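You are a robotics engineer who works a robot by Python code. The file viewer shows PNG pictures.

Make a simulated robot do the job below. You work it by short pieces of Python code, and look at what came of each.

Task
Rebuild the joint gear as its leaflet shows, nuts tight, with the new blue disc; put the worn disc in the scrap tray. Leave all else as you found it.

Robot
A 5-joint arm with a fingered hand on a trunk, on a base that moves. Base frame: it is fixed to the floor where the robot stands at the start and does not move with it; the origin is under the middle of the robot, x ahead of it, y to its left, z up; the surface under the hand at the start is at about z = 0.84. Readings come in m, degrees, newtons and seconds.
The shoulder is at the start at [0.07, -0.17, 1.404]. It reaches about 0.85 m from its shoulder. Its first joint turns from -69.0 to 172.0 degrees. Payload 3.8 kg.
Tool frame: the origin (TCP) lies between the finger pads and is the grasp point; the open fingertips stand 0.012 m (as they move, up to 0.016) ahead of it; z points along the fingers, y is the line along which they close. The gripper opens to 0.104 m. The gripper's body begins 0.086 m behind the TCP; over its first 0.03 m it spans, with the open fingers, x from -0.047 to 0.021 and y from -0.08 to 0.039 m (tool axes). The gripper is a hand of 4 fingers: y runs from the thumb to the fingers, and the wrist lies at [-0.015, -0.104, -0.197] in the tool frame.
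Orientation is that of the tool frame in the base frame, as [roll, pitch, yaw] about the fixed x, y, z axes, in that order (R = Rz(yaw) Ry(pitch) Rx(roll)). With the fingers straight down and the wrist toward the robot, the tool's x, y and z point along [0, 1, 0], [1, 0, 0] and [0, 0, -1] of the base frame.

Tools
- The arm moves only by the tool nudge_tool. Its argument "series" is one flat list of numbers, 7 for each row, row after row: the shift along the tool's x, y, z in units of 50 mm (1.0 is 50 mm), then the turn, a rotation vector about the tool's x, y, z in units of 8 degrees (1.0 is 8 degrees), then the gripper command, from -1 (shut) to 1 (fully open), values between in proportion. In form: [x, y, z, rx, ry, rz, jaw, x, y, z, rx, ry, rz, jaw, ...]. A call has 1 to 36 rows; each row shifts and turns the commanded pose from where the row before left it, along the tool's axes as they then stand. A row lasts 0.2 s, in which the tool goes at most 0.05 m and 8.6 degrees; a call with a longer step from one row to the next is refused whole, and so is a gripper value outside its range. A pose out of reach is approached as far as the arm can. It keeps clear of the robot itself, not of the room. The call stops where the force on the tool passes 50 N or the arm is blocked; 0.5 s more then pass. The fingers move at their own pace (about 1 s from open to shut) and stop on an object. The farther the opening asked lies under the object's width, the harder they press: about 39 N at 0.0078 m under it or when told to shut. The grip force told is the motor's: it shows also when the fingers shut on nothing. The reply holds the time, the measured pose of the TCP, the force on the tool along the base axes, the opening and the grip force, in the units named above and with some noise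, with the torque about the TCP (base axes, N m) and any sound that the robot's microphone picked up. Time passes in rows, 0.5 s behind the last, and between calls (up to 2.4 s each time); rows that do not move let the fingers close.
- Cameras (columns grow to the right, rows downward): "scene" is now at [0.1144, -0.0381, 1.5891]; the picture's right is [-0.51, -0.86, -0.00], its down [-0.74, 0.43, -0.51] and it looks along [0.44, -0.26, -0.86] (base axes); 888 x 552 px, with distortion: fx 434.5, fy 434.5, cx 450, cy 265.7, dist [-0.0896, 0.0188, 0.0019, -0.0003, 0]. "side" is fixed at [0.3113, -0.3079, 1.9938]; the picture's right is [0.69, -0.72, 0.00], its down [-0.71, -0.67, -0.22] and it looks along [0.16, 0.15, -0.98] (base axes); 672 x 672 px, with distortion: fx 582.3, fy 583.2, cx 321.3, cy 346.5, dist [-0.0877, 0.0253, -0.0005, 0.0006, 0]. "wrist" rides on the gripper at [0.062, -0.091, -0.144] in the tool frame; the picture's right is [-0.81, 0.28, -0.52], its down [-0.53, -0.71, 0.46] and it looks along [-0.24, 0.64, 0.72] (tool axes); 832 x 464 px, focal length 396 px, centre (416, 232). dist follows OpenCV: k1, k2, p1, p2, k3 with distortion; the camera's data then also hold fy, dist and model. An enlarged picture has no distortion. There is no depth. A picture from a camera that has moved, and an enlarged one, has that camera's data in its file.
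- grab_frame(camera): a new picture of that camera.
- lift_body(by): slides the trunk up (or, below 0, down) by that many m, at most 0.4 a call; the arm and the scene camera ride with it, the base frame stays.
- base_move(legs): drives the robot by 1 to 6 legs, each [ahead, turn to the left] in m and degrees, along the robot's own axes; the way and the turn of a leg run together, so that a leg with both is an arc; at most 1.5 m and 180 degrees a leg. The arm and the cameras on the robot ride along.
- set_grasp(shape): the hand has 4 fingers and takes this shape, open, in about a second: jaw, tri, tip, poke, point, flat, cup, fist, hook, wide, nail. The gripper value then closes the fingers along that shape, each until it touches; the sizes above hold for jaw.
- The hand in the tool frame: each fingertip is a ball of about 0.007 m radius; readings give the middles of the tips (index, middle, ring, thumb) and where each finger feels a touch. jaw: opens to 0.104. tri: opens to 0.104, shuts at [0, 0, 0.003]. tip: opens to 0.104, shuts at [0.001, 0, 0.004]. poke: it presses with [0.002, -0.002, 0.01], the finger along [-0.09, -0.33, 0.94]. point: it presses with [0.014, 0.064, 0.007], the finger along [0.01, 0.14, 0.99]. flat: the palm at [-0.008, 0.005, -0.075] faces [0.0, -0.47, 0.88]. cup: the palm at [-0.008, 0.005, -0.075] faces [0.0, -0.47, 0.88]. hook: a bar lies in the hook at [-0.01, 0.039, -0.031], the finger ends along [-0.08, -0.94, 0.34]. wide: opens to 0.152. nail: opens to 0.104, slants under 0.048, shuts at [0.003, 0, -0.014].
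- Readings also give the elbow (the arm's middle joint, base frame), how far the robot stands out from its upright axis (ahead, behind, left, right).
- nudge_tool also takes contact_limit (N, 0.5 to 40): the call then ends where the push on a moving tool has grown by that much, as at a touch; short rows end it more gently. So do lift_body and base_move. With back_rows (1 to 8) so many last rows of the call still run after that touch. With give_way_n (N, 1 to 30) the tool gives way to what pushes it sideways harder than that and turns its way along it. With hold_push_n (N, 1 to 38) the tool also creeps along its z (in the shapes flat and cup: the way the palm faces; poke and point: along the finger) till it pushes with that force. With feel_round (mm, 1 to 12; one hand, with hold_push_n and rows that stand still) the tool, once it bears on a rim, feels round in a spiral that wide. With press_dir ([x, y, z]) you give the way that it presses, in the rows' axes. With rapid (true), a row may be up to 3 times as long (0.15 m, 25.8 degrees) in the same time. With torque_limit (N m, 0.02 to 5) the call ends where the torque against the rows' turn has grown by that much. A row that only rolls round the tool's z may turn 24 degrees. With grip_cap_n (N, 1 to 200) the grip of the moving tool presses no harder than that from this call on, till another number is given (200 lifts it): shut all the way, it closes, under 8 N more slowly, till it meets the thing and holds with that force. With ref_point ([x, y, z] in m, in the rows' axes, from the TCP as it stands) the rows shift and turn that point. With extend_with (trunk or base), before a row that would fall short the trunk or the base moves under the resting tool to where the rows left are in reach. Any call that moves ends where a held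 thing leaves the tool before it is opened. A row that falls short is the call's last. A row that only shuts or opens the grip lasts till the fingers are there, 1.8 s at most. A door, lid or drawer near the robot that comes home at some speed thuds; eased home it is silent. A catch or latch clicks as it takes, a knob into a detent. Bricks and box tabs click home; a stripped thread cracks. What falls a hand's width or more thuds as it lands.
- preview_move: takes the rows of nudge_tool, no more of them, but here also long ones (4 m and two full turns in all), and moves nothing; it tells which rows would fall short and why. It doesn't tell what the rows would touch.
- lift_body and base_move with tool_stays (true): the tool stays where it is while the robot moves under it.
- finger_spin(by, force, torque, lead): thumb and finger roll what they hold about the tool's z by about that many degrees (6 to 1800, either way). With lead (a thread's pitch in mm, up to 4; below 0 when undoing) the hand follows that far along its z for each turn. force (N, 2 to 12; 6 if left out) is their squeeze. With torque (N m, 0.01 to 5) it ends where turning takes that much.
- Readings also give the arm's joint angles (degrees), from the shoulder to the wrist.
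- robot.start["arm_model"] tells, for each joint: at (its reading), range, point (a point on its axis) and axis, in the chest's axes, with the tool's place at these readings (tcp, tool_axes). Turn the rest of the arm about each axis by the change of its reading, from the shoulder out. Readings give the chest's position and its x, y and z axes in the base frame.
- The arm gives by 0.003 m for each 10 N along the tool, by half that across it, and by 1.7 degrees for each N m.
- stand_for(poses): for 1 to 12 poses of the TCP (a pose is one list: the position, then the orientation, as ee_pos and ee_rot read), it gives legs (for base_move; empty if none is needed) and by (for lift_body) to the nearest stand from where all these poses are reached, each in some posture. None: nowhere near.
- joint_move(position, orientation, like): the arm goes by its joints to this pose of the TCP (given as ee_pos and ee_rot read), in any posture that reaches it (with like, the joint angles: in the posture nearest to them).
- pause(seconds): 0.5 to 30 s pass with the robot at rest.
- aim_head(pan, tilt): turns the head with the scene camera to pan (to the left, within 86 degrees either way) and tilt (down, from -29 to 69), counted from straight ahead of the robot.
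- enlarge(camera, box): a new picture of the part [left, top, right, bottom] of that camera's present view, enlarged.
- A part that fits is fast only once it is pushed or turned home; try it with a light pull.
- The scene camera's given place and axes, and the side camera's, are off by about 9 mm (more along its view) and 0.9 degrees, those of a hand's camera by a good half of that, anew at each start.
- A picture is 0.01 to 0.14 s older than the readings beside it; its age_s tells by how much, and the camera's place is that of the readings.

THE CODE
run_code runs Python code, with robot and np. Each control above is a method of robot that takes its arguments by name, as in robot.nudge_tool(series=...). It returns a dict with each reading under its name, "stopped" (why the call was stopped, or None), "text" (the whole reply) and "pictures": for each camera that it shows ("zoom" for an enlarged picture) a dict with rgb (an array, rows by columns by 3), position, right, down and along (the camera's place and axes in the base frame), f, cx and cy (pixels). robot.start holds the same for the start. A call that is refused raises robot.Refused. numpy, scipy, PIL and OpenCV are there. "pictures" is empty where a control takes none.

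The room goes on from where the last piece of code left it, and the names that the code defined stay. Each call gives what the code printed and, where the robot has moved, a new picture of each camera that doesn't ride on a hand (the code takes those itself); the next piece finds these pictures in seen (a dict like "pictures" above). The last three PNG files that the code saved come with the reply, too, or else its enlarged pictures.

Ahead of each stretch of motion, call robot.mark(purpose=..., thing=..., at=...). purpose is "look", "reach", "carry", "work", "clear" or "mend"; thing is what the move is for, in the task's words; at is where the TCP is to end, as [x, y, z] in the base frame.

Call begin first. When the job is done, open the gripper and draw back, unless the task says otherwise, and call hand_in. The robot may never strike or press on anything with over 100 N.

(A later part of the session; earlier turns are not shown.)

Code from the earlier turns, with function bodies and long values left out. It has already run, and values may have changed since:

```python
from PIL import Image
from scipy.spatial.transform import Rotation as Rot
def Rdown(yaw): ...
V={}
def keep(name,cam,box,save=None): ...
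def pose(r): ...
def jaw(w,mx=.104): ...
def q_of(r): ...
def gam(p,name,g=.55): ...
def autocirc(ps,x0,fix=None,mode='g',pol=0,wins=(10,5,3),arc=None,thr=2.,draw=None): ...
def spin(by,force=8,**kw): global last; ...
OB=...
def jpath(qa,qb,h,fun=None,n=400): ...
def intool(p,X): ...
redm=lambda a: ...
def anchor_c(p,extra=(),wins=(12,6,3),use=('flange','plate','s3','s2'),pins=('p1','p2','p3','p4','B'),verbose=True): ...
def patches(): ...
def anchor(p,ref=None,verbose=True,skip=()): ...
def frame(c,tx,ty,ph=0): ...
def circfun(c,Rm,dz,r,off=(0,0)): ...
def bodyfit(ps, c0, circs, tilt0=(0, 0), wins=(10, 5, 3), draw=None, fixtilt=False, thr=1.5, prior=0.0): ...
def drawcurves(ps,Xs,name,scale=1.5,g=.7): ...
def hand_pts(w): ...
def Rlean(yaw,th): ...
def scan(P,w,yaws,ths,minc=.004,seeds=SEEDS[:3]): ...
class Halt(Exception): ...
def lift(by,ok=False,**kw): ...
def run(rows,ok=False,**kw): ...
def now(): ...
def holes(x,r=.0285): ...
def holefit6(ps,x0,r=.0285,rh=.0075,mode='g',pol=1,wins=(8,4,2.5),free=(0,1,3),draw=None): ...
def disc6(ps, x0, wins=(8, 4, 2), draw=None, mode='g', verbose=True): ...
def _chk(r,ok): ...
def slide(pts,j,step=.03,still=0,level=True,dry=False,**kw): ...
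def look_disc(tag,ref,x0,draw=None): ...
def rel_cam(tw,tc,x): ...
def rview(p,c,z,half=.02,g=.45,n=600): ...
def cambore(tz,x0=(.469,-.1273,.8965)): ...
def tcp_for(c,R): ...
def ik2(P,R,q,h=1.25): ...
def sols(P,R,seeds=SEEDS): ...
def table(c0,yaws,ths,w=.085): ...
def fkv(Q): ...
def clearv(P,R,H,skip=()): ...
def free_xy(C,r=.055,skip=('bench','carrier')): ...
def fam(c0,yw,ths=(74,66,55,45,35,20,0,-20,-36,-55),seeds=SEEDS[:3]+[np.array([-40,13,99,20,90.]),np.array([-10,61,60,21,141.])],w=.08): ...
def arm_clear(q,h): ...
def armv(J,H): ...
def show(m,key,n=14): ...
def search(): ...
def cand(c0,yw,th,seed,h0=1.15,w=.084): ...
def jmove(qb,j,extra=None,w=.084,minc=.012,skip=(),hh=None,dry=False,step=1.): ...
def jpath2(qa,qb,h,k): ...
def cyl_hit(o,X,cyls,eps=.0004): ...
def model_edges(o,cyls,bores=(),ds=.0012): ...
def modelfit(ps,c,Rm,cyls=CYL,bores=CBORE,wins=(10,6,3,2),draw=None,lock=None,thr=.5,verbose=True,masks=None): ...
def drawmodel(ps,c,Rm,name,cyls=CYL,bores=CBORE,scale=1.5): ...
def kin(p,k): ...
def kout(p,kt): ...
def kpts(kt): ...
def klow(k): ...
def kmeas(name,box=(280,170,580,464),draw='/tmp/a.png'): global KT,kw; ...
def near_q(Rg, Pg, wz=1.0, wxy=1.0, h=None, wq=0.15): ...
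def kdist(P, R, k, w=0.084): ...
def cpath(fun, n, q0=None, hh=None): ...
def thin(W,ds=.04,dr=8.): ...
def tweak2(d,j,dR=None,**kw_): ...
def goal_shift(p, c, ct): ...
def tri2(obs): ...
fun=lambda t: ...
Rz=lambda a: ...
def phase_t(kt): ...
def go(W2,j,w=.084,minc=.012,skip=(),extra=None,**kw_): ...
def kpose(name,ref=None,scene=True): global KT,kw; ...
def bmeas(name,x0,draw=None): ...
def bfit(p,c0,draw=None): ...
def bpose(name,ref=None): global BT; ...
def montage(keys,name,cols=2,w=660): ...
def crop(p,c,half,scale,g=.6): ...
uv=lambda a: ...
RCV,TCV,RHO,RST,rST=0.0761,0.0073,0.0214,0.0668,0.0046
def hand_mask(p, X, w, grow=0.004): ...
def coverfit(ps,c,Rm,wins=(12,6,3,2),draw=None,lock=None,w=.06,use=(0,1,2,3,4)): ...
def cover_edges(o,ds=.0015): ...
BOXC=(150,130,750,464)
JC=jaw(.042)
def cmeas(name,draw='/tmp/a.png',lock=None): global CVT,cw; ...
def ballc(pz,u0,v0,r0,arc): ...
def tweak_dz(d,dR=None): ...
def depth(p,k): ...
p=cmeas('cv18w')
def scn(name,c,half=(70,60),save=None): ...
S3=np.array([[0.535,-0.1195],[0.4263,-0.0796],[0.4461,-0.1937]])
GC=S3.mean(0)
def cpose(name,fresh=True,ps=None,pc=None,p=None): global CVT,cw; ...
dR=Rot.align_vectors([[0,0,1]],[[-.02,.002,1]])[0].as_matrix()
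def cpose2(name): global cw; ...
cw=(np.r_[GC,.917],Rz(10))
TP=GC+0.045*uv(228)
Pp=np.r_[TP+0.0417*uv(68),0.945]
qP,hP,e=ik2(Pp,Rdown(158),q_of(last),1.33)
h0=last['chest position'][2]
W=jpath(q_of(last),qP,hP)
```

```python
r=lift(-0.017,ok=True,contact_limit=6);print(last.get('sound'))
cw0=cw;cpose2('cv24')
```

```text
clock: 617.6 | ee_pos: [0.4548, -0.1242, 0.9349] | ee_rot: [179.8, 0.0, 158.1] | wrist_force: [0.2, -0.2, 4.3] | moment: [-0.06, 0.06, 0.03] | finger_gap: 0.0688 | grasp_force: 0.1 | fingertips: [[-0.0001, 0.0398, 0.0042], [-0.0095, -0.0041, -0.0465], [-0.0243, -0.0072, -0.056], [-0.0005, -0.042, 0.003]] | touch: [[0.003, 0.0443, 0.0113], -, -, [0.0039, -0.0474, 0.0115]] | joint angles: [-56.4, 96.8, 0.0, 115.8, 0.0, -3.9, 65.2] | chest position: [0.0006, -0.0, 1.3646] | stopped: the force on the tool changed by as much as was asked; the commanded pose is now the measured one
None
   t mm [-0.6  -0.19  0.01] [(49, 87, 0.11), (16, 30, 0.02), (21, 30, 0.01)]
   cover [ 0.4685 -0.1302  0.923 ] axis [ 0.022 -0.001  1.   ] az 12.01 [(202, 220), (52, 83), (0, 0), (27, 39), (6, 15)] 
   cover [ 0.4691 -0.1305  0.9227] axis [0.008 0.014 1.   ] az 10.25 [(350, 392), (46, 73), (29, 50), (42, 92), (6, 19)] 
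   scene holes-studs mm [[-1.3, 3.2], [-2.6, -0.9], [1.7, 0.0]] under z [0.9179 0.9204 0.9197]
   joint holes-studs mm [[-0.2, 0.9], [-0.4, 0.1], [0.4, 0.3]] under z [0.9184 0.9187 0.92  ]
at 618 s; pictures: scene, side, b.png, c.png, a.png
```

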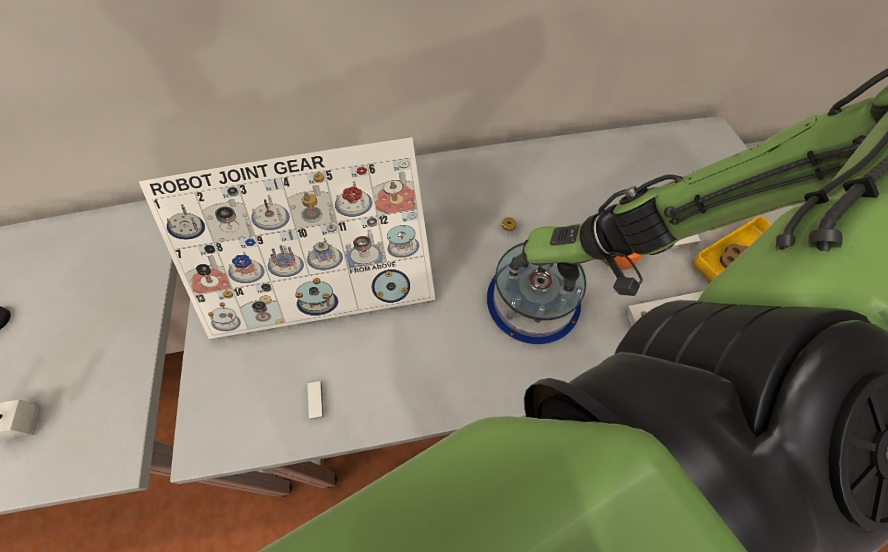

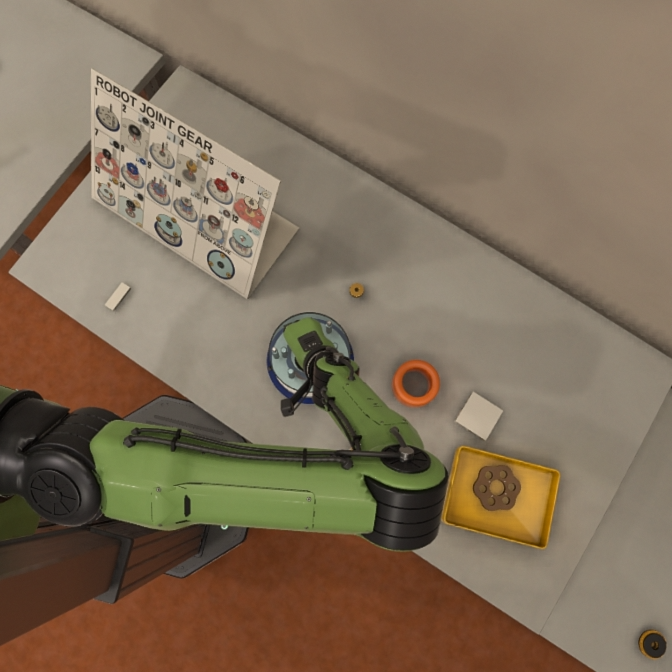

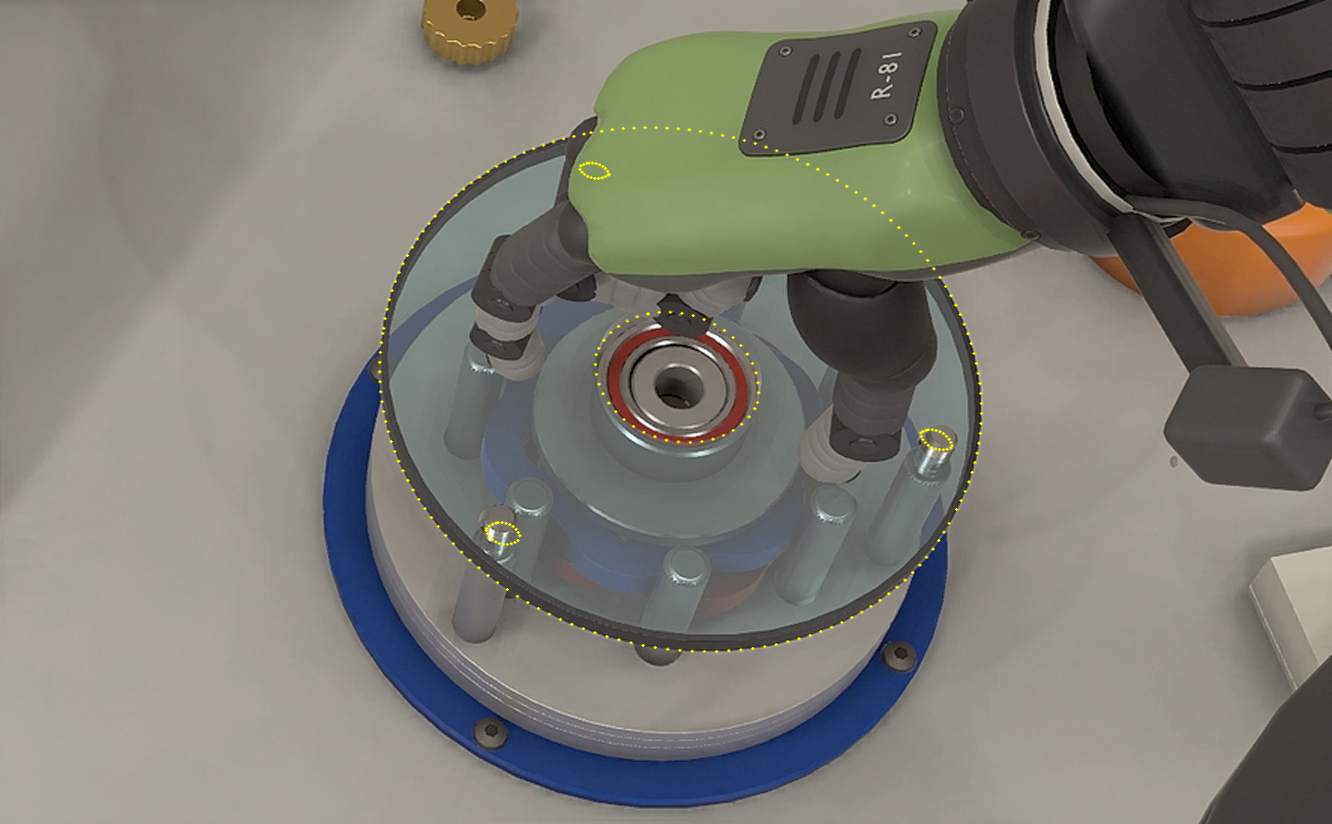

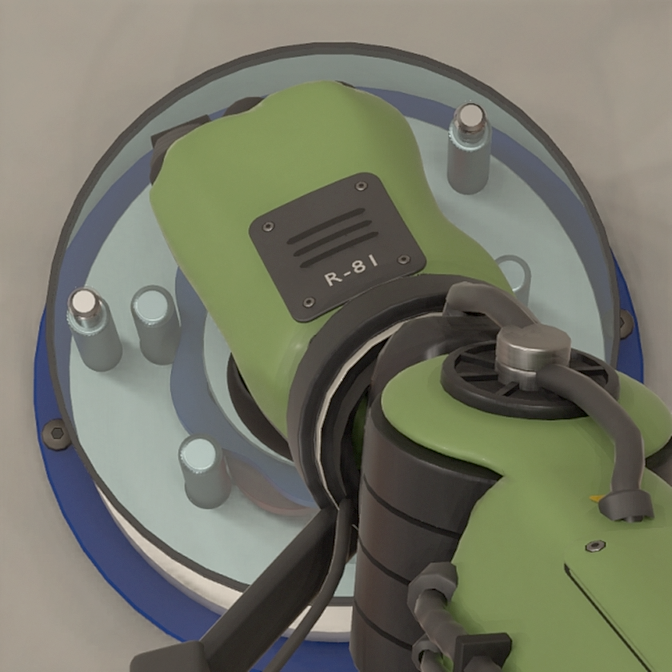

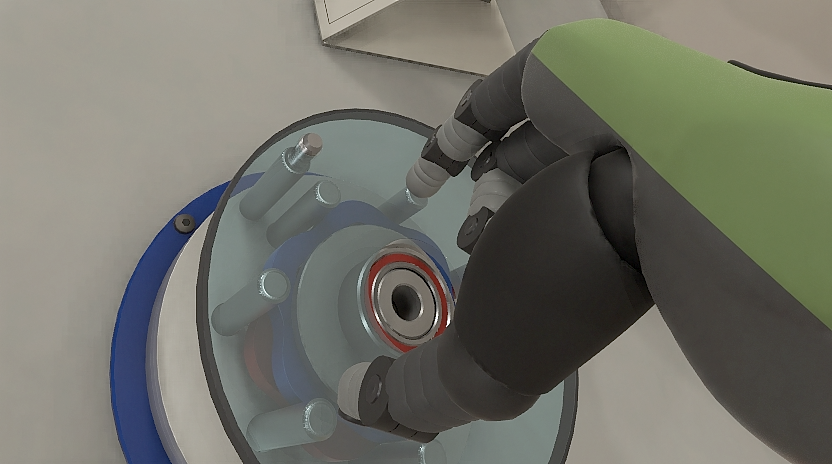

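```python
pz=scn('cv24z',[*GC,.918],(19,14));gam(pz,'/tmp/a.png',.6)
pw=keep('cv24zw','wrist',(380,280,510,410));gam(pw,'/tmp/b.png',.6)
pc=V['cv24c'];qc=anchor_c(pc,use=('flange','s3','s2'));t=np.array(qc['position'])-np.array(pc['position'])
pw2=keep('cv24w2','wrist',(250,170,650,464));k1=coverfit([pw2],*cw,w=.066,draw='/tmp/c.png')
xw=autocirc([pw2],[*GC,.917,.0182],fix={3:.0182},mode=redm,pol=-1,wins=(12,6,3));print('wrist: bearing - cover',((xw[:3]-k1[0])*1000).round(2))
xs=autocirc([qc],[*GC,.917,.0182],fix={2:.917},mode=redm,pol=-1,wins=(8,4,2));k2=coverfit([qc],*cw,w=.066,lock=[0,0,1,0,0,1]);print('scene: bearing - cover',((xs[:3]-k2[0])*1000).round(2))
```

```text
t mm [-0.6  -0.19  0.01] [(49, 87, 0.11), (16, 30, 0.02), (21, 30, 0.01)]
   cover [ 0.4684 -0.1317  0.9227] axis [0.006 0.019 1.   ] az 7.75 [(117, 122), (29, 40), (0, 0), (23, 32), (0, 0)] tool [-0.0146 -0.0003  0.0115] axis_t [-0.002  0.022 -1.   ]
   circ [ 0.4761 -0.1276  0.9069  0.0182] inliers 39 / 95
wrist: bearing - cover [  7.72   4.08 -15.79]
   circ [ 0.4685 -0.1313  0.917   0.0182] inliers 67 / 82
   cover [ 0.4687 -0.1302  0.9227] axis [ 0.021 -0.001  1.   ] az 10.26 [(201, 221), (56, 81), (0, 0), (16, 37), (7, 18)] 
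scene: bearing - cover [-0.14 -1.08 -5.72]
at 618 s; pictures: a.png, b.png, c.png
```

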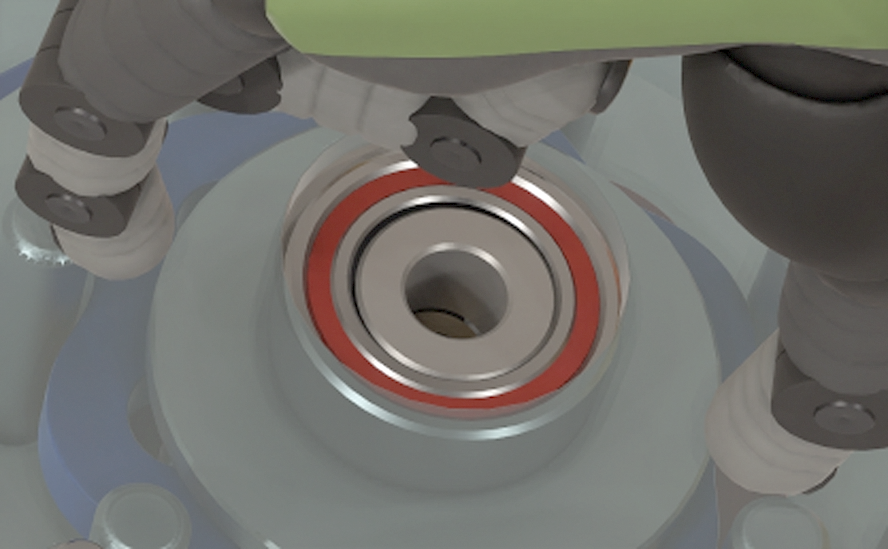

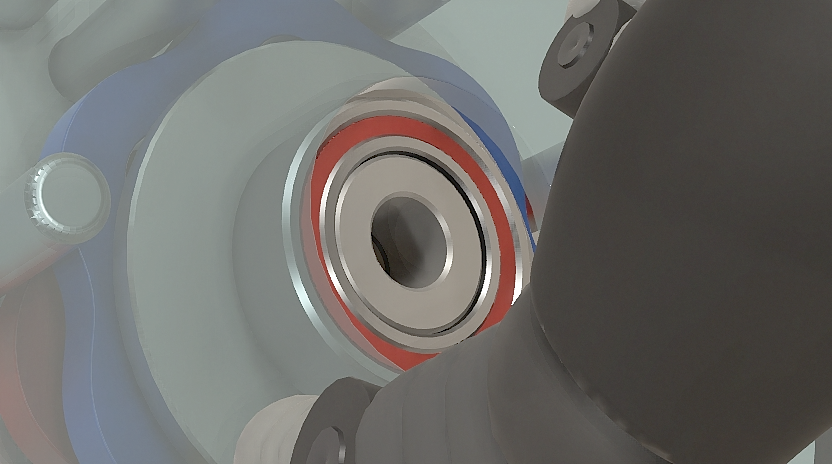

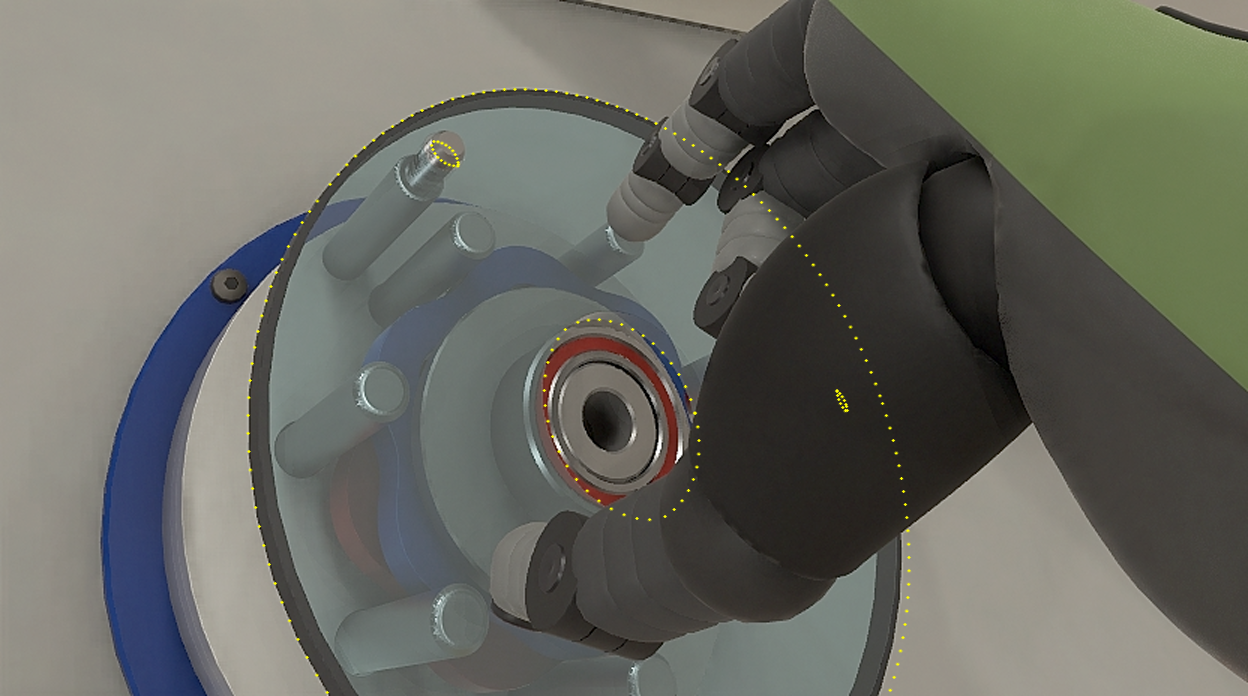

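```python
d=0.0016*uv(212);print(tweak_dz(d))
dz=tweak2(d,jaw(.066),ok=True);print(last.get('sound'))
cpose2('cv25')
```

```text
(-0.0010909199180113571, 5.341074461537936e-13)
   tweak2 dz mm -1.09
clock: 618.3 | ee_pos: [0.4545, -0.1255, 0.9363] | ee_rot: [179.7, 0.1, 158.1] | wrist_force: [-0.1, 0.1, 5.7] | moment: [0.02, 0.07, -0.03] | finger_gap: 0.0408 | grasp_force: 5.5 | fingertips: [[0.0011, 0.0233, 0.004], [-0.0101, -0.0033, -0.0511], [-0.0255, -0.0076, -0.0599], [0.0005, -0.0254, 0.0029]] | touch: [[0.0039, 0.0254, 0.0123], -, -, [0.0044, -0.0274, 0.011]] | joint angles: [-56.5, 96.4, 0.0, 115.6, 0.0, -3.7, 64.8] | joints allow a turn about the tool's z of: [20.0, 0.0] | chest position: [-0.0004, 0.0004, 1.3658]
None
   t mm [-0.21 -0.25 -0.08] [(50, 91, 0.1), (18, 30, 0.05), (23, 30, 0.03)]
   cover [ 0.4682 -0.13    0.9231] axis [0.01  0.003 1.   ] az 12.11 [(200, 218), (60, 81), (0, 0), (23, 39), (9, 15)] 
   cover [ 0.469  -0.1303  0.9223] axis [-0.002  0.015  1.   ] az 11.0 [(364, 400), (56, 75), (24, 45), (43, 85), (11, 18)] 
   scene holes-studs mm [[-1.5, 3.5], [-2.9, -0.8], [1.6, 0.1]] under z [0.9187 0.9196 0.9198]
   joint holes-studs mm [[-0.5, 1.9], [-1.1, -0.4], [1.1, 0.2]] under z [0.9186 0.9178 0.9195]
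at 618 s; pictures: scene, side, b.png, c.png, a.png
```

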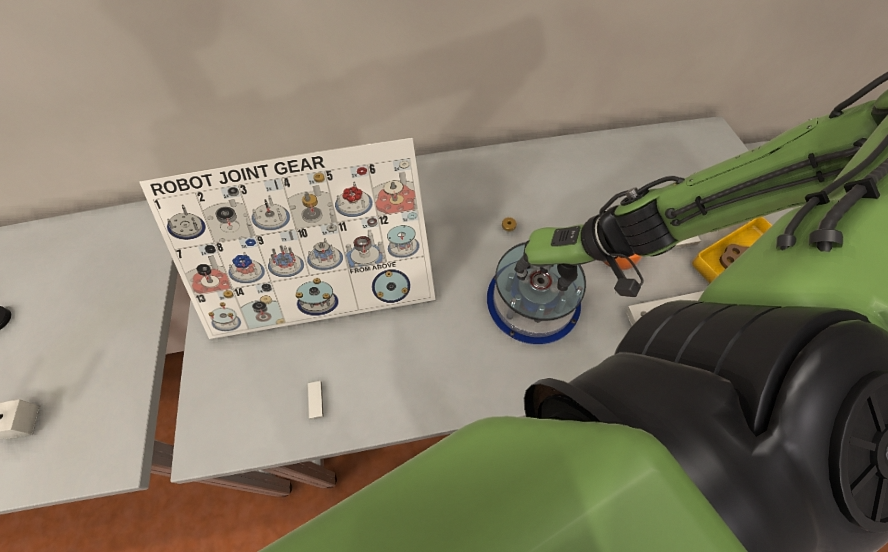

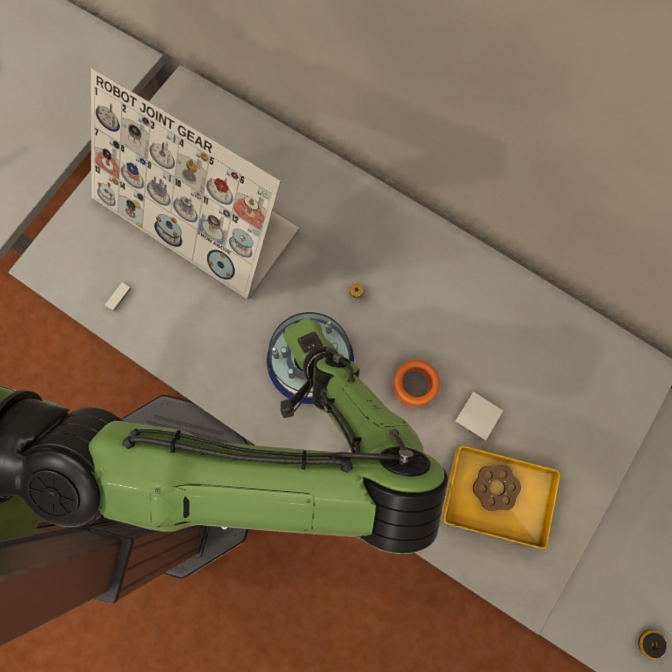

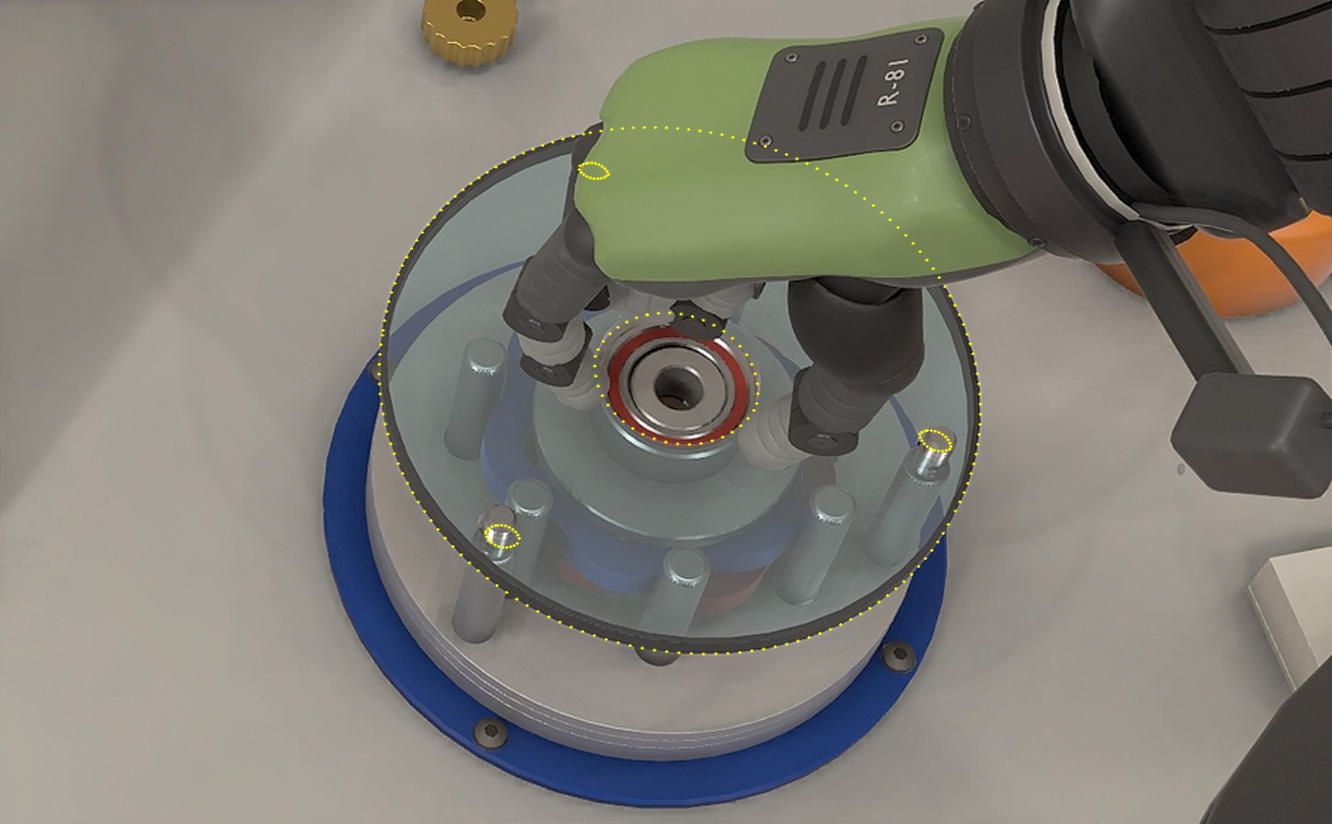

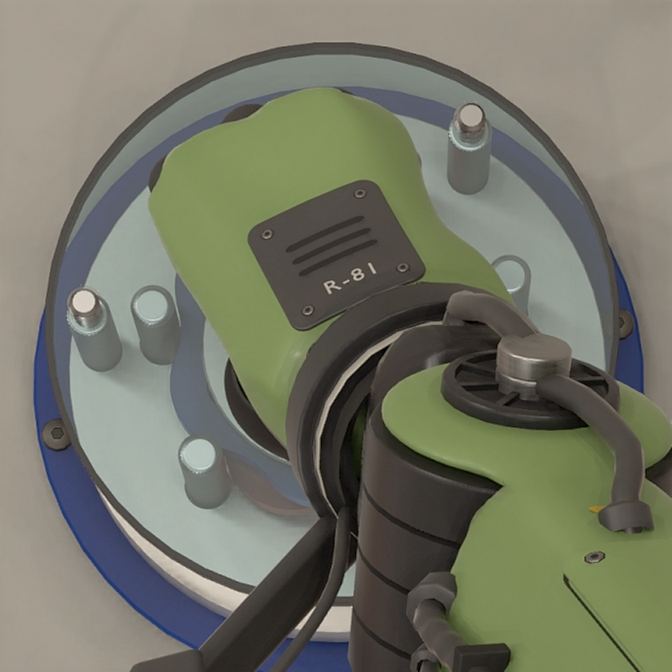

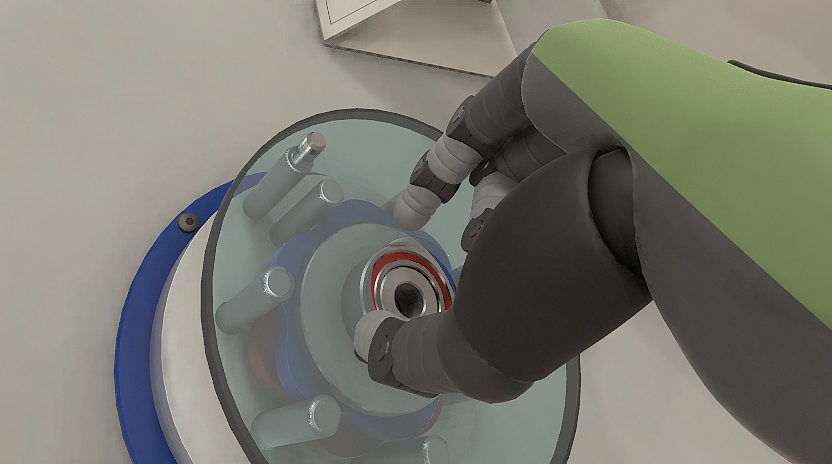

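```python
def drag(d,j,n=3,pre=1,dzx=0.,**k):
    dz,e=tweak_dz(d);P,R=pose(last);v=R.T@np.array([d[0],d[1],dz+dzx])/n/.05;print('   dz mm',round(dz*1000,2))
    return run([[0,0,0,0,0,0,j]]*pre+[[*v,0,0,0,j]]*n,**k)
drag(0.003*uv(200),jaw(.045),ok=True);print(last.get('sound'))
cpose2('cv26')
```

```text
dz mm -1.73
clock: 619.7 | ee_pos: [0.4516, -0.1249, 0.9338] | ee_rot: [179.8, 0.2, 158.2] | wrist_force: [0.8, 0.3, 8.9] | moment: [0.01, 0.05, 0.0] | finger_gap: 0.0319 | grasp_force: 2.4 | fingertips: [[0.0012, 0.0171, 0.0023], [-0.0091, -0.0036, -0.0542], [-0.0248, -0.0072, -0.0623], [0.0012, -0.0167, 0.0015]] | touch: [[0.0041, 0.0173, 0.01], -, -, [0.0044, -0.0187, 0.01]] | joint angles: [-56.7, 96.1, 0.0, 115.9, 0.0, -4.0, 64.4] | joints allow a turn about the tool's z of: [20.0, 0.0] | chest position: [-0.0012, 0.0003, 1.3648]
None
   t mm [ 0.19 -0.59 -0.48] [(50, 92, 0.08), (18, 30, 0.05), (22, 30, 0.02)]
   cover [ 0.4675 -0.13    0.9235] axis [-0.016  0.006  1.   ] az 12.04 [(205, 220), (43, 65), (0, 0), (18, 41), (2, 9)] 
   cover [ 0.4682 -0.1304  0.9225] axis [-0.027  0.012  1.   ] az 9.77 [(351, 394), (35, 61), (30, 54), (51, 98), (5, 16)] 
   scene holes-studs mm [[-2.2, 3.4], [-3.5, -0.9], [0.8, 0.1]] under z [0.9207 0.9188 0.9199]
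   joint holes-studs mm [[-0.9, 0.4], [-0.7, 0.5], [-0.9, 0.6]] under z [0.9204 0.917  0.9189]
at 620 s; pictures: scene, side, b.png, c.png, a.png
```

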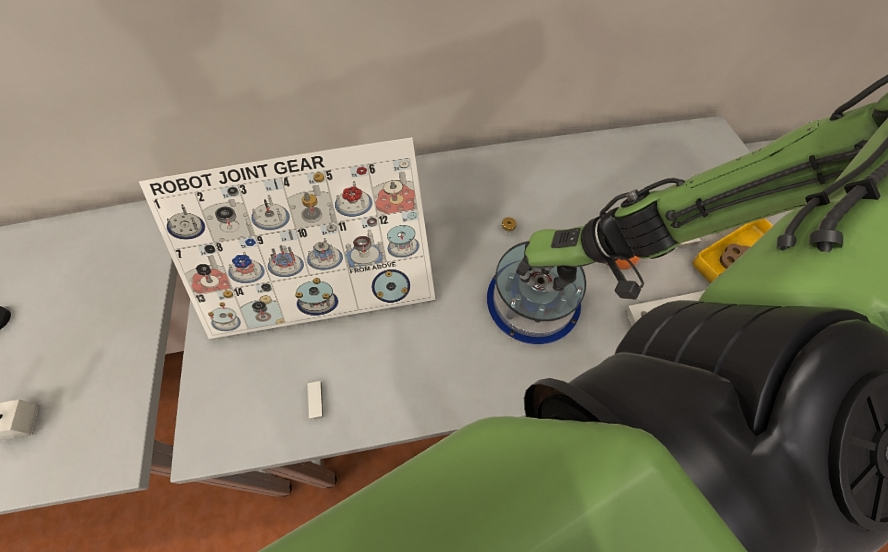

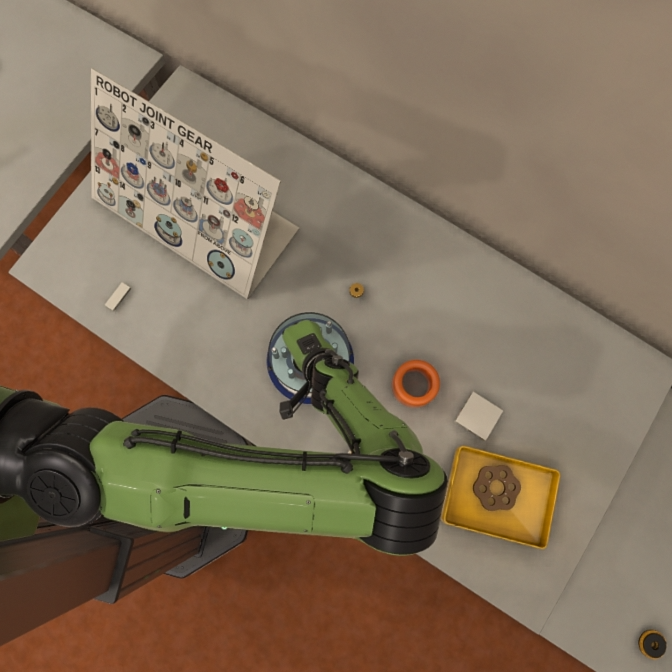

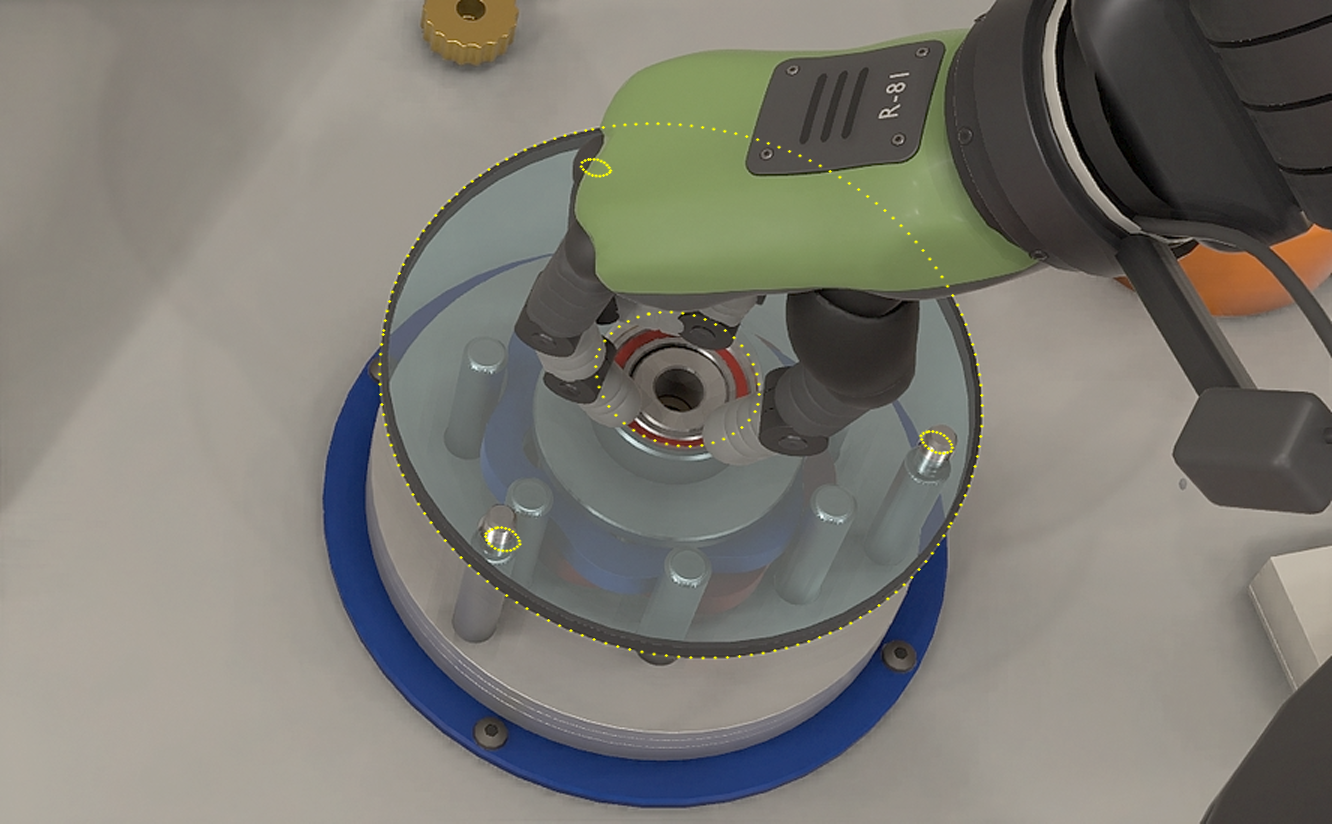

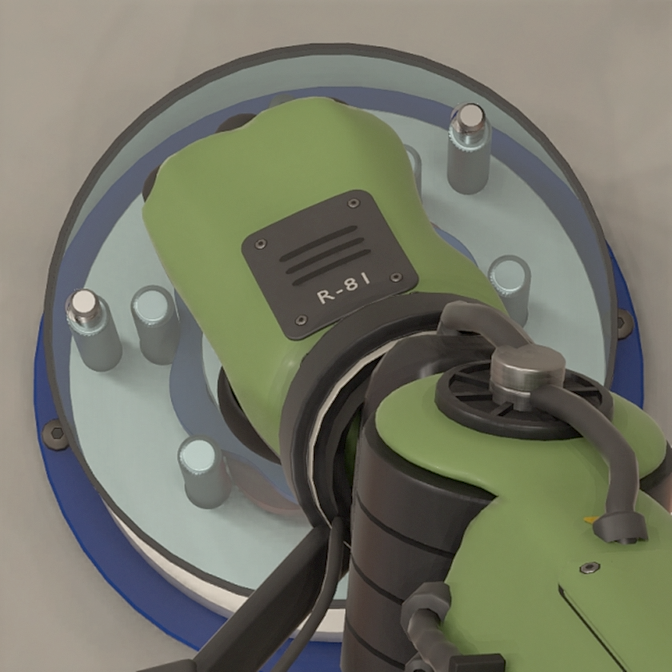

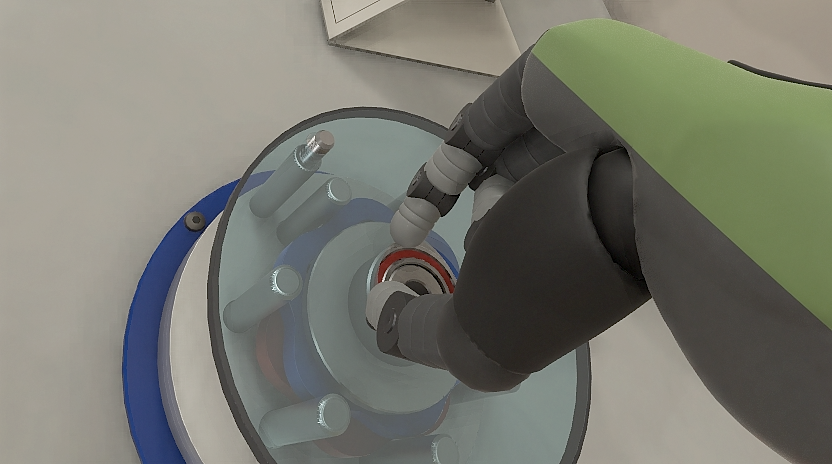

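```python
ims=[]
for k in ('cv19c','cv21c','cv23c','cv24c','cv25c','cv26c'):
    pc=V[k];qc=anchor_c(pc,use=('flange','s3','s2'),verbose=False)
    print(k);xs=autocirc([qc],[0.4684,-0.131,.917,.0182],fix={2:.917,3:.0182},mode=redm,pol=-1,wins=(5,3,2));xi=autocirc([qc],[0.4684,-0.131,.917,.0152],fix={2:.917,3:.0152},mode=redm,pol=1,wins=(5,3,2))
    xb=autocirc([qc],[0.468,-0.131,.9183,.0066],fix={2:.9183,3:.0066},wins=(5,3,2));xf=autocirc([qc],[0.468,-0.131,.9022,.0355],fix={2:.9022,3:.0355},wins=(5,3,2),thr=1.)
    im,M=crop(qc,[*GC,.917],80,3,g=.7);ims.append(im)
Image.fromarray(np.vstack([np.hstack(ims[:3]),np.hstack(ims[3:])])).save('/tmp/a.png')
```

```text
cv19c
   circ [ 0.4692 -0.1311  0.917   0.0182] inliers 64 / 88
   circ [ 0.4692 -0.1311  0.917   0.0152] inliers 77 / 95
   circ [ 0.468  -0.1309  0.9183  0.0066] inliers 55 / 120
   circ [ 0.4676 -0.1308  0.9022  0.0355] inliers 48 / 105
cv21c
   circ [ 0.4691 -0.1308  0.917   0.0182] inliers 47 / 85
   circ [ 0.4691 -0.1309  0.917   0.0152] inliers 66 / 93
   circ [ 0.4679 -0.1309  0.9183  0.0066] inliers 54 / 120
   circ [ 0.4677 -0.1305  0.9022  0.0355] inliers 55 / 111
cv23c
   circ [ 0.4684 -0.1314  0.917   0.0182] inliers 79 / 91
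   circ [ 0.4688 -0.1315  0.917   0.0152] inliers 104 / 120
   circ [ 0.4672 -0.1313  0.9183  0.0066] inliers 52 / 120
   circ [ 0.4675 -0.1311  0.9022  0.0355] inliers 53 / 111
cv24c
   circ [ 0.4685 -0.1313  0.917   0.0182] inliers 67 / 80
   circ [ 0.4688 -0.1315  0.917   0.0152] inliers 98 / 118
   circ [ 0.4678 -0.1316  0.9183  0.0066] inliers 51 / 120
   circ [ 0.4676 -0.1311  0.9022  0.0355] inliers 55 / 109
cv25c
   circ [ 0.4683 -0.1312  0.917   0.0182] inliers 58 / 82
   circ [ 0.4685 -0.1313  0.917   0.0152] inliers 96 / 120
   circ [ 0.4675 -0.1311  0.9183  0.0066] inliers 56 / 120
   circ [ 0.4672 -0.1311  0.9022  0.0355] inliers 45 / 86
cv26c
   circ [ 0.468  -0.1313  0.917   0.0182] inliers 28 / 42
   circ [ 0.4677 -0.1313  0.917   0.0152] inliers 41 / 72
   circ [ 0.4668 -0.1311  0.9183  0.0066] inliers 79 / 120
   circ [ 0.4665 -0.1311  0.9022  0.0355] inliers 46 / 85
at 620 s; pictures: a.png
```

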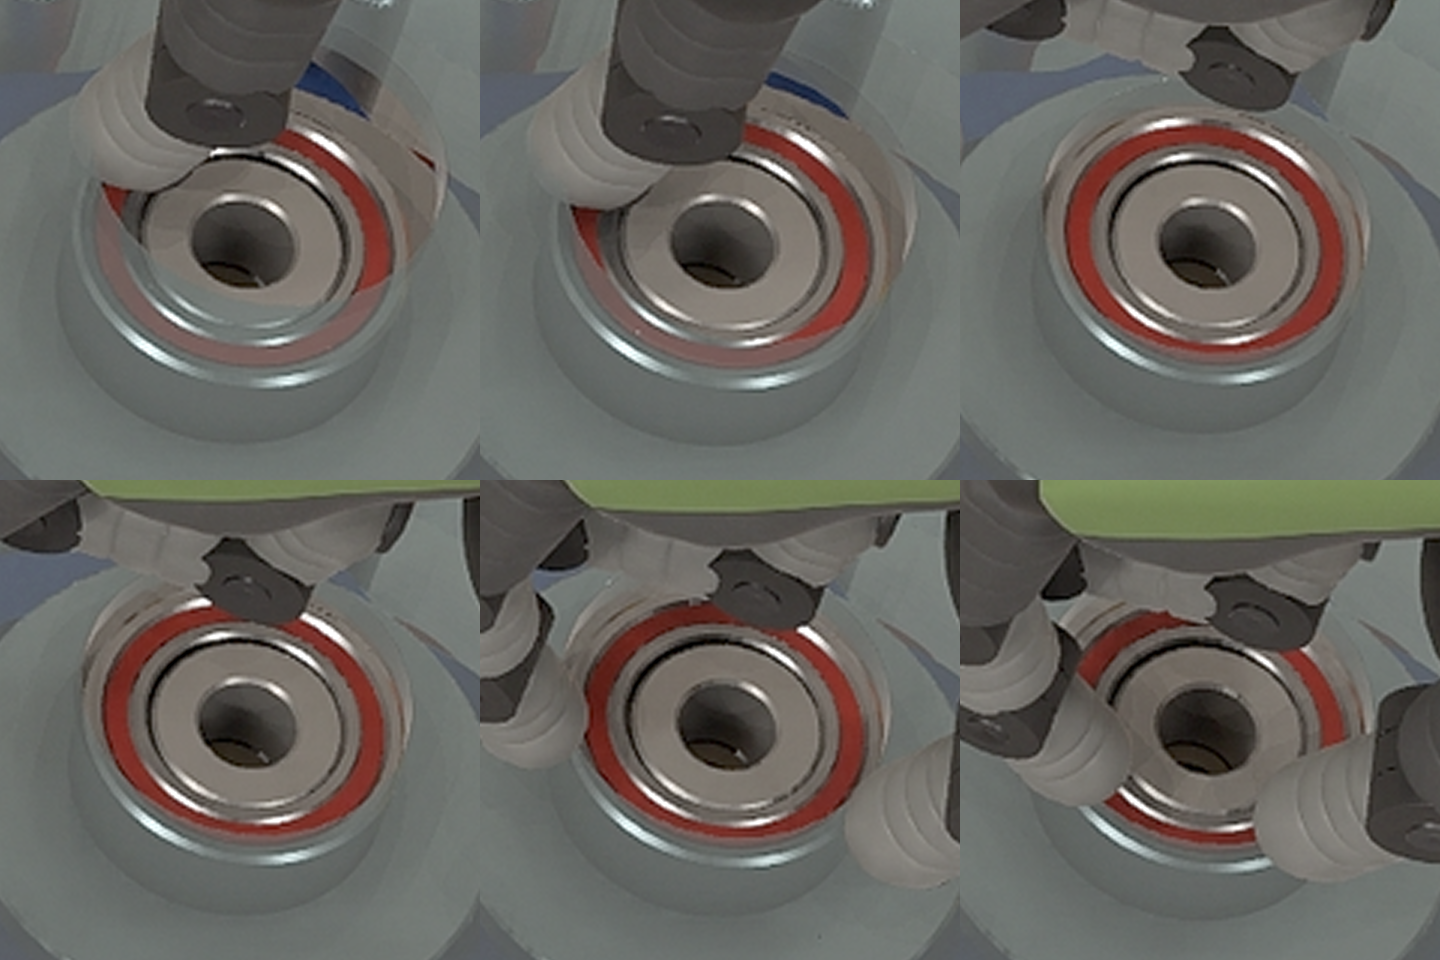

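```python
HB=np.array([0.4668,-0.1311]);Pp=np.r_[HB+0.0495*uv(68),0.945];qP,hP,e=ik2(Pp,Rdown(158),q_of(last),1.33);print(Pp,qP,hP,e)
robot.mark(purpose='mend',thing='carrier (centre it under the cover)',at=[Pp[0],Pp[1],0.925])
lift(0.012)
W=jpath(q_of(last),qP,last['chest position'][2]);print(np.array([x[0] for x in W]).round(4))
go(W,jaw(.084),w=.06,minc=-.001)
lift(-(now()[0][2]-0.944))
def hubmeas(name):
    global cw
    pc=scn(name+'c',[*GC,.9],(75,62));qc=anchor_c(pc,use=('flange','s3','s2'),verbose=False);t=np.array(qc['position'])-np.array(pc['position'])
    xi=autocirc([qc],[0.468,-0.131,.917,.0152],fix={2:.917,3:.0152},mode=redm,pol=1,wins=(8,3,2));xf=autocirc([qc],[0.4672,-0.131,.9022,.0355],fix={2:.9022,3:.0355},wins=(6,3,2),thr=1.)
    ps=keep(name+'s','side',(262,306,358,402));kc_=coverfit([qc],*cw,w=.08,use=(0,1));cw=coverfit([qc,ps],*kc_,w=.08,use=(0,1),lock=[0,0,0,0,0,1]);cw=(cw[0],Rot.align_vectors([cw[1][:,2]],[[0,0,1]])[0].as_matrix()@Rz(10))
    H=cw[0]+np.array([[RST*np.cos(a),RST*np.sin(a),-.0037] for a in np.radians([0,120,240])])@cw[1].T;print('   under z',H[:,2].round(4),'centre',((H[:,:2].mean(0)-GC)*1000).round(2))
    gam(scn(name+'z',[*GC,.918],(26,20)),'/tmp/b.png',.7);p=keep(name+'w','wrist',(330,300,570,464));gam(p,'/tmp/a.png',.7);return p
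p=hubmeas('cv27');print(last['fingertips'])
xb=autocirc([p],[*HB,.917,.0152],fix={3:.0152},mode=redm,pol=1,wins=(20,10,5,3));print(intool(p,xb));xb=autocirc([p],[*xb[:2],xb[2]+.0013,.0066],fix={2:xb[2]+.0013},wins=(10,5,3),draw='/tmp/a.png');print(intool(p,xb))
```

```text
[ 0.4853 -0.0852  0.945 ] [-52.242  107.0855 117.7503  -4.9472  76.5095] 1.3327152843793424 2.2401734995954022e-13
clock: 620.8 | ee_pos: [0.4515, -0.1267, 0.9417] | ee_rot: [179.8, 0.2, 158.1] | wrist_force: [-0.1, -0.2, -0.5] | moment: [-0.02, 0.0, -0.01] | finger_gap: 0.0428 | grasp_force: 0.0 | fingertips: [[0.0004, 0.0292, 0.0041], [-0.0086, -0.0038, -0.0461], [-0.0259, -0.0065, -0.0564], [-0.0004, -0.0302, 0.0031]] | joint angles: [-56.8, 95.7, 0.0, 115.9, 0.0, -4.1, 64.0] | chest position: [0.0006, -0.0013, 1.375] | stopped: the held thing left the tool; the commanded pose is now the measured one
Traceback (most recent call last):
  File "code257", line 3, in <module>
    lift(0.012)
    ~~~~^^^^^^^
  File "code132", line 6, in lift
    def lift(by,ok=False,**kw): return _chk(brief(robot.lift_body(by=float(by),**kw)),ok)
                                       ~~~~^^^^^^^^^^^^^^^^^^^^^^^^^^^^^^^^^^^^^^^^^^^^^^
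  File "code146", line 3, in _chk
    if s and (not ok or 'left the tool' in str(s)): raise Halt(s)
                                                    ^^^^^^^^^^^^^
Halt: the held thing left the tool; the commanded pose is now the measured one
at 621 s; pictures: scene, side
```

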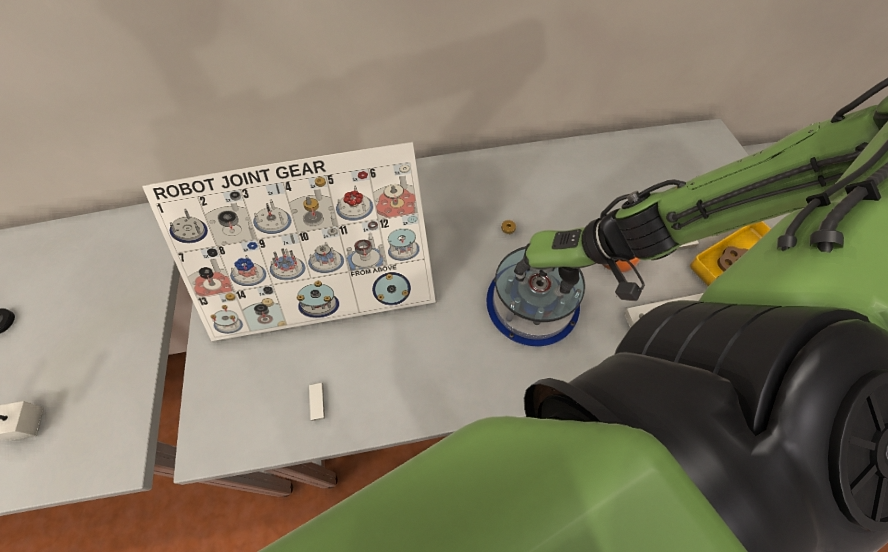

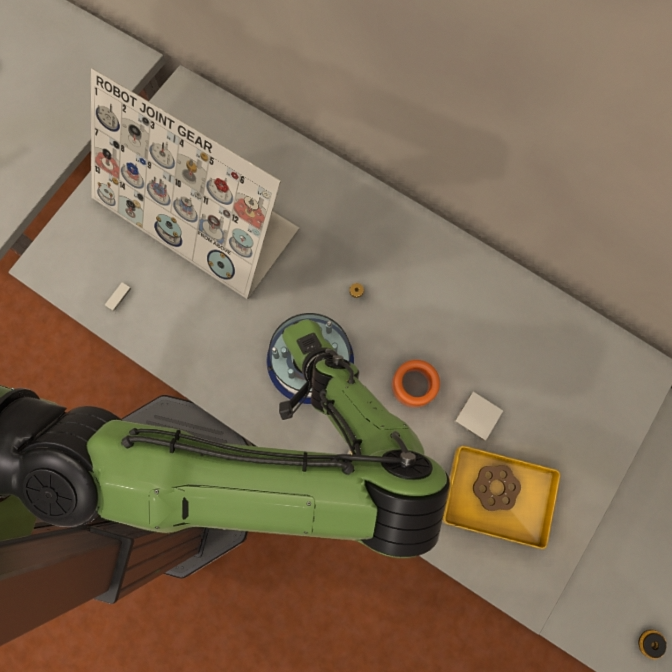

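```python
W=jpath(q_of(last),qP,last['chest position'][2]);print(np.array([x[0] for x in W]).round(4))
go(W,[jaw(.045)]*2+[jaw(.084)]*(len(W)-2),w=.045,minc=-.001)
lift(-(now()[0][2]-0.944))
def hubmeas(name):
    global cw
    pc=scn(name+'c',[*GC,.9],(75,62));qc=anchor_c(pc,use=('flange','s3','s2'),verbose=False);t=np.array(qc['position'])-np.array(pc['position'])
    xi=autocirc([qc],[0.468,-0.131,.917,.0152],fix={2:.917,3:.0152},mode=redm,pol=1,wins=(8,3,2));xf=autocirc([qc],[0.4672,-0.131,.9022,.0355],fix={2:.9022,3:.0355},wins=(6,3,2),thr=1.)
    ps=keep(name+'s','side',(262,306,358,402));kc_=coverfit([qc],*cw,w=.08,use=(0,1),wins=(20,10,5,3,2));cw=coverfit([qc,ps],*kc_,w=.08,use=(0,1),lock=[0,0,0,0,0,1]);cw=(cw[0],Rot.align_vectors([cw[1][:,2]],[[0,0,1]])[0].as_matrix()@Rz(10))
    H=cw[0]+np.array([[RST*np.cos(a),RST*np.sin(a),-.0037] for a in np.radians([0,120,240])])@cw[1].T;print('   under z',H[:,2].round(4),'centre',((H[:,:2].mean(0)-GC)*1000).round(2))
    gam(scn(name+'z',[*GC,.918],(26,20)),'/tmp/b.png',.7);p=keep(name+'w','wrist',(290,330,530,464));gam(p,'/tmp/a.png',.7);return p
p=hubmeas('cv27');print(last['fingertips'])
xb=autocirc([p],[*HB,.917,.0152],fix={3:.0152},mode=redm,pol=1,wins=(20,10,5,3));print(intool(p,xb));xb=autocirc([p],[*xb[:2],xb[2]+.0013,.0066],fix={2:xb[2]+.0013},wins=(10,5,3),draw='/tmp/a.png');print(intool(p,xb))
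```

```text
[[ 0.4506 -0.1262  0.9423]
 [ 0.4691 -0.1058  0.9642]
 [ 0.4853 -0.0852  0.9873]]
   path 2 {'gear': 0.002, 'studB': 0.027, 'studC': 0.028} end [ 0.4853 -0.0852  0.9873]
clock: 621.6 | ee_pos: [0.486, -0.0857, 0.9873] | ee_rot: [179.9, 0.2, 158.1] | wrist_force: [-1.0, 0.2, 0.0] | moment: [0.0, -0.05, 0.0] | finger_gap: 0.085 | grasp_force: 0.0 | fingertips: [[0.0002, 0.0483, 0.0037], [-0.0086, -0.0038, -0.0461], [-0.0259, -0.0065, -0.0564], [-0.0008, -0.0501, 0.0026]] | joint angles: [-52.2, 106.9, 0.0, 117.7, 0.0, -5.0, 76.2] | joints allow a turn about the tool's z of: [10.0, 0.0] | chest position: [0.0004, -0.0006, 1.3745]
clock: 622.8 | ee_pos: [0.4862, -0.0847, 0.9445] | ee_rot: [179.9, -0.3, 158.2] | wrist_force: [0.2, 0.8, 1.0] | moment: [0.01, 0.02, 0.01] | finger_gap: 0.0851 | grasp_force: 0.1 | fingertips: [[0.0002, 0.0483, 0.0037], [-0.0086, -0.0038, -0.0461], [-0.0259, -0.0065, -0.0564], [-0.0008, -0.0501, 0.0026]] | joint angles: [-52.2, 107.3, 0.0, 117.4, 0.0, -4.3, 76.8] | chest position: [0.0007, -0.0, 1.332]
   circ [ 0.4687 -0.1316  0.917   0.0152] inliers 75 / 99
   circ [ 0.4675 -0.1312  0.9022  0.0355] inliers 49 / 112
   cover [ 0.294  -0.0557  1.2185] axis [ 0.042 -0.015  0.999] az -82.93 [(10, 18), (22, 35), (0, 0), (0, 0), (0, 0)] 
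   cover [ 0.2956 -0.0563  1.2178] axis [ 0.047 -0.023  0.999] az -82.93 [(9, 17), (22, 47), (0, 0), (0, 0), (0, 0)] 
   under z [1.2113 1.2174 1.2137] centre [-173.74   74.73]
[[0.0002, 0.0483, 0.0037], [-0.0086, -0.0038, -0.0461], [-0.0259, -0.0065, -0.0564], [-0.0008, -0.0501, 0.0026]]
   circ [ 0.4673 -0.1304  0.9184  0.0152] inliers 61 / 62
[-0.0002 -0.0481  0.0268]
   circ [ 0.4663 -0.1308  0.9197  0.0064] inliers 89 / 90
[ 0.0007 -0.0488  0.0255]
at 623 s; pictures: scene, side, b.png, a.png
```

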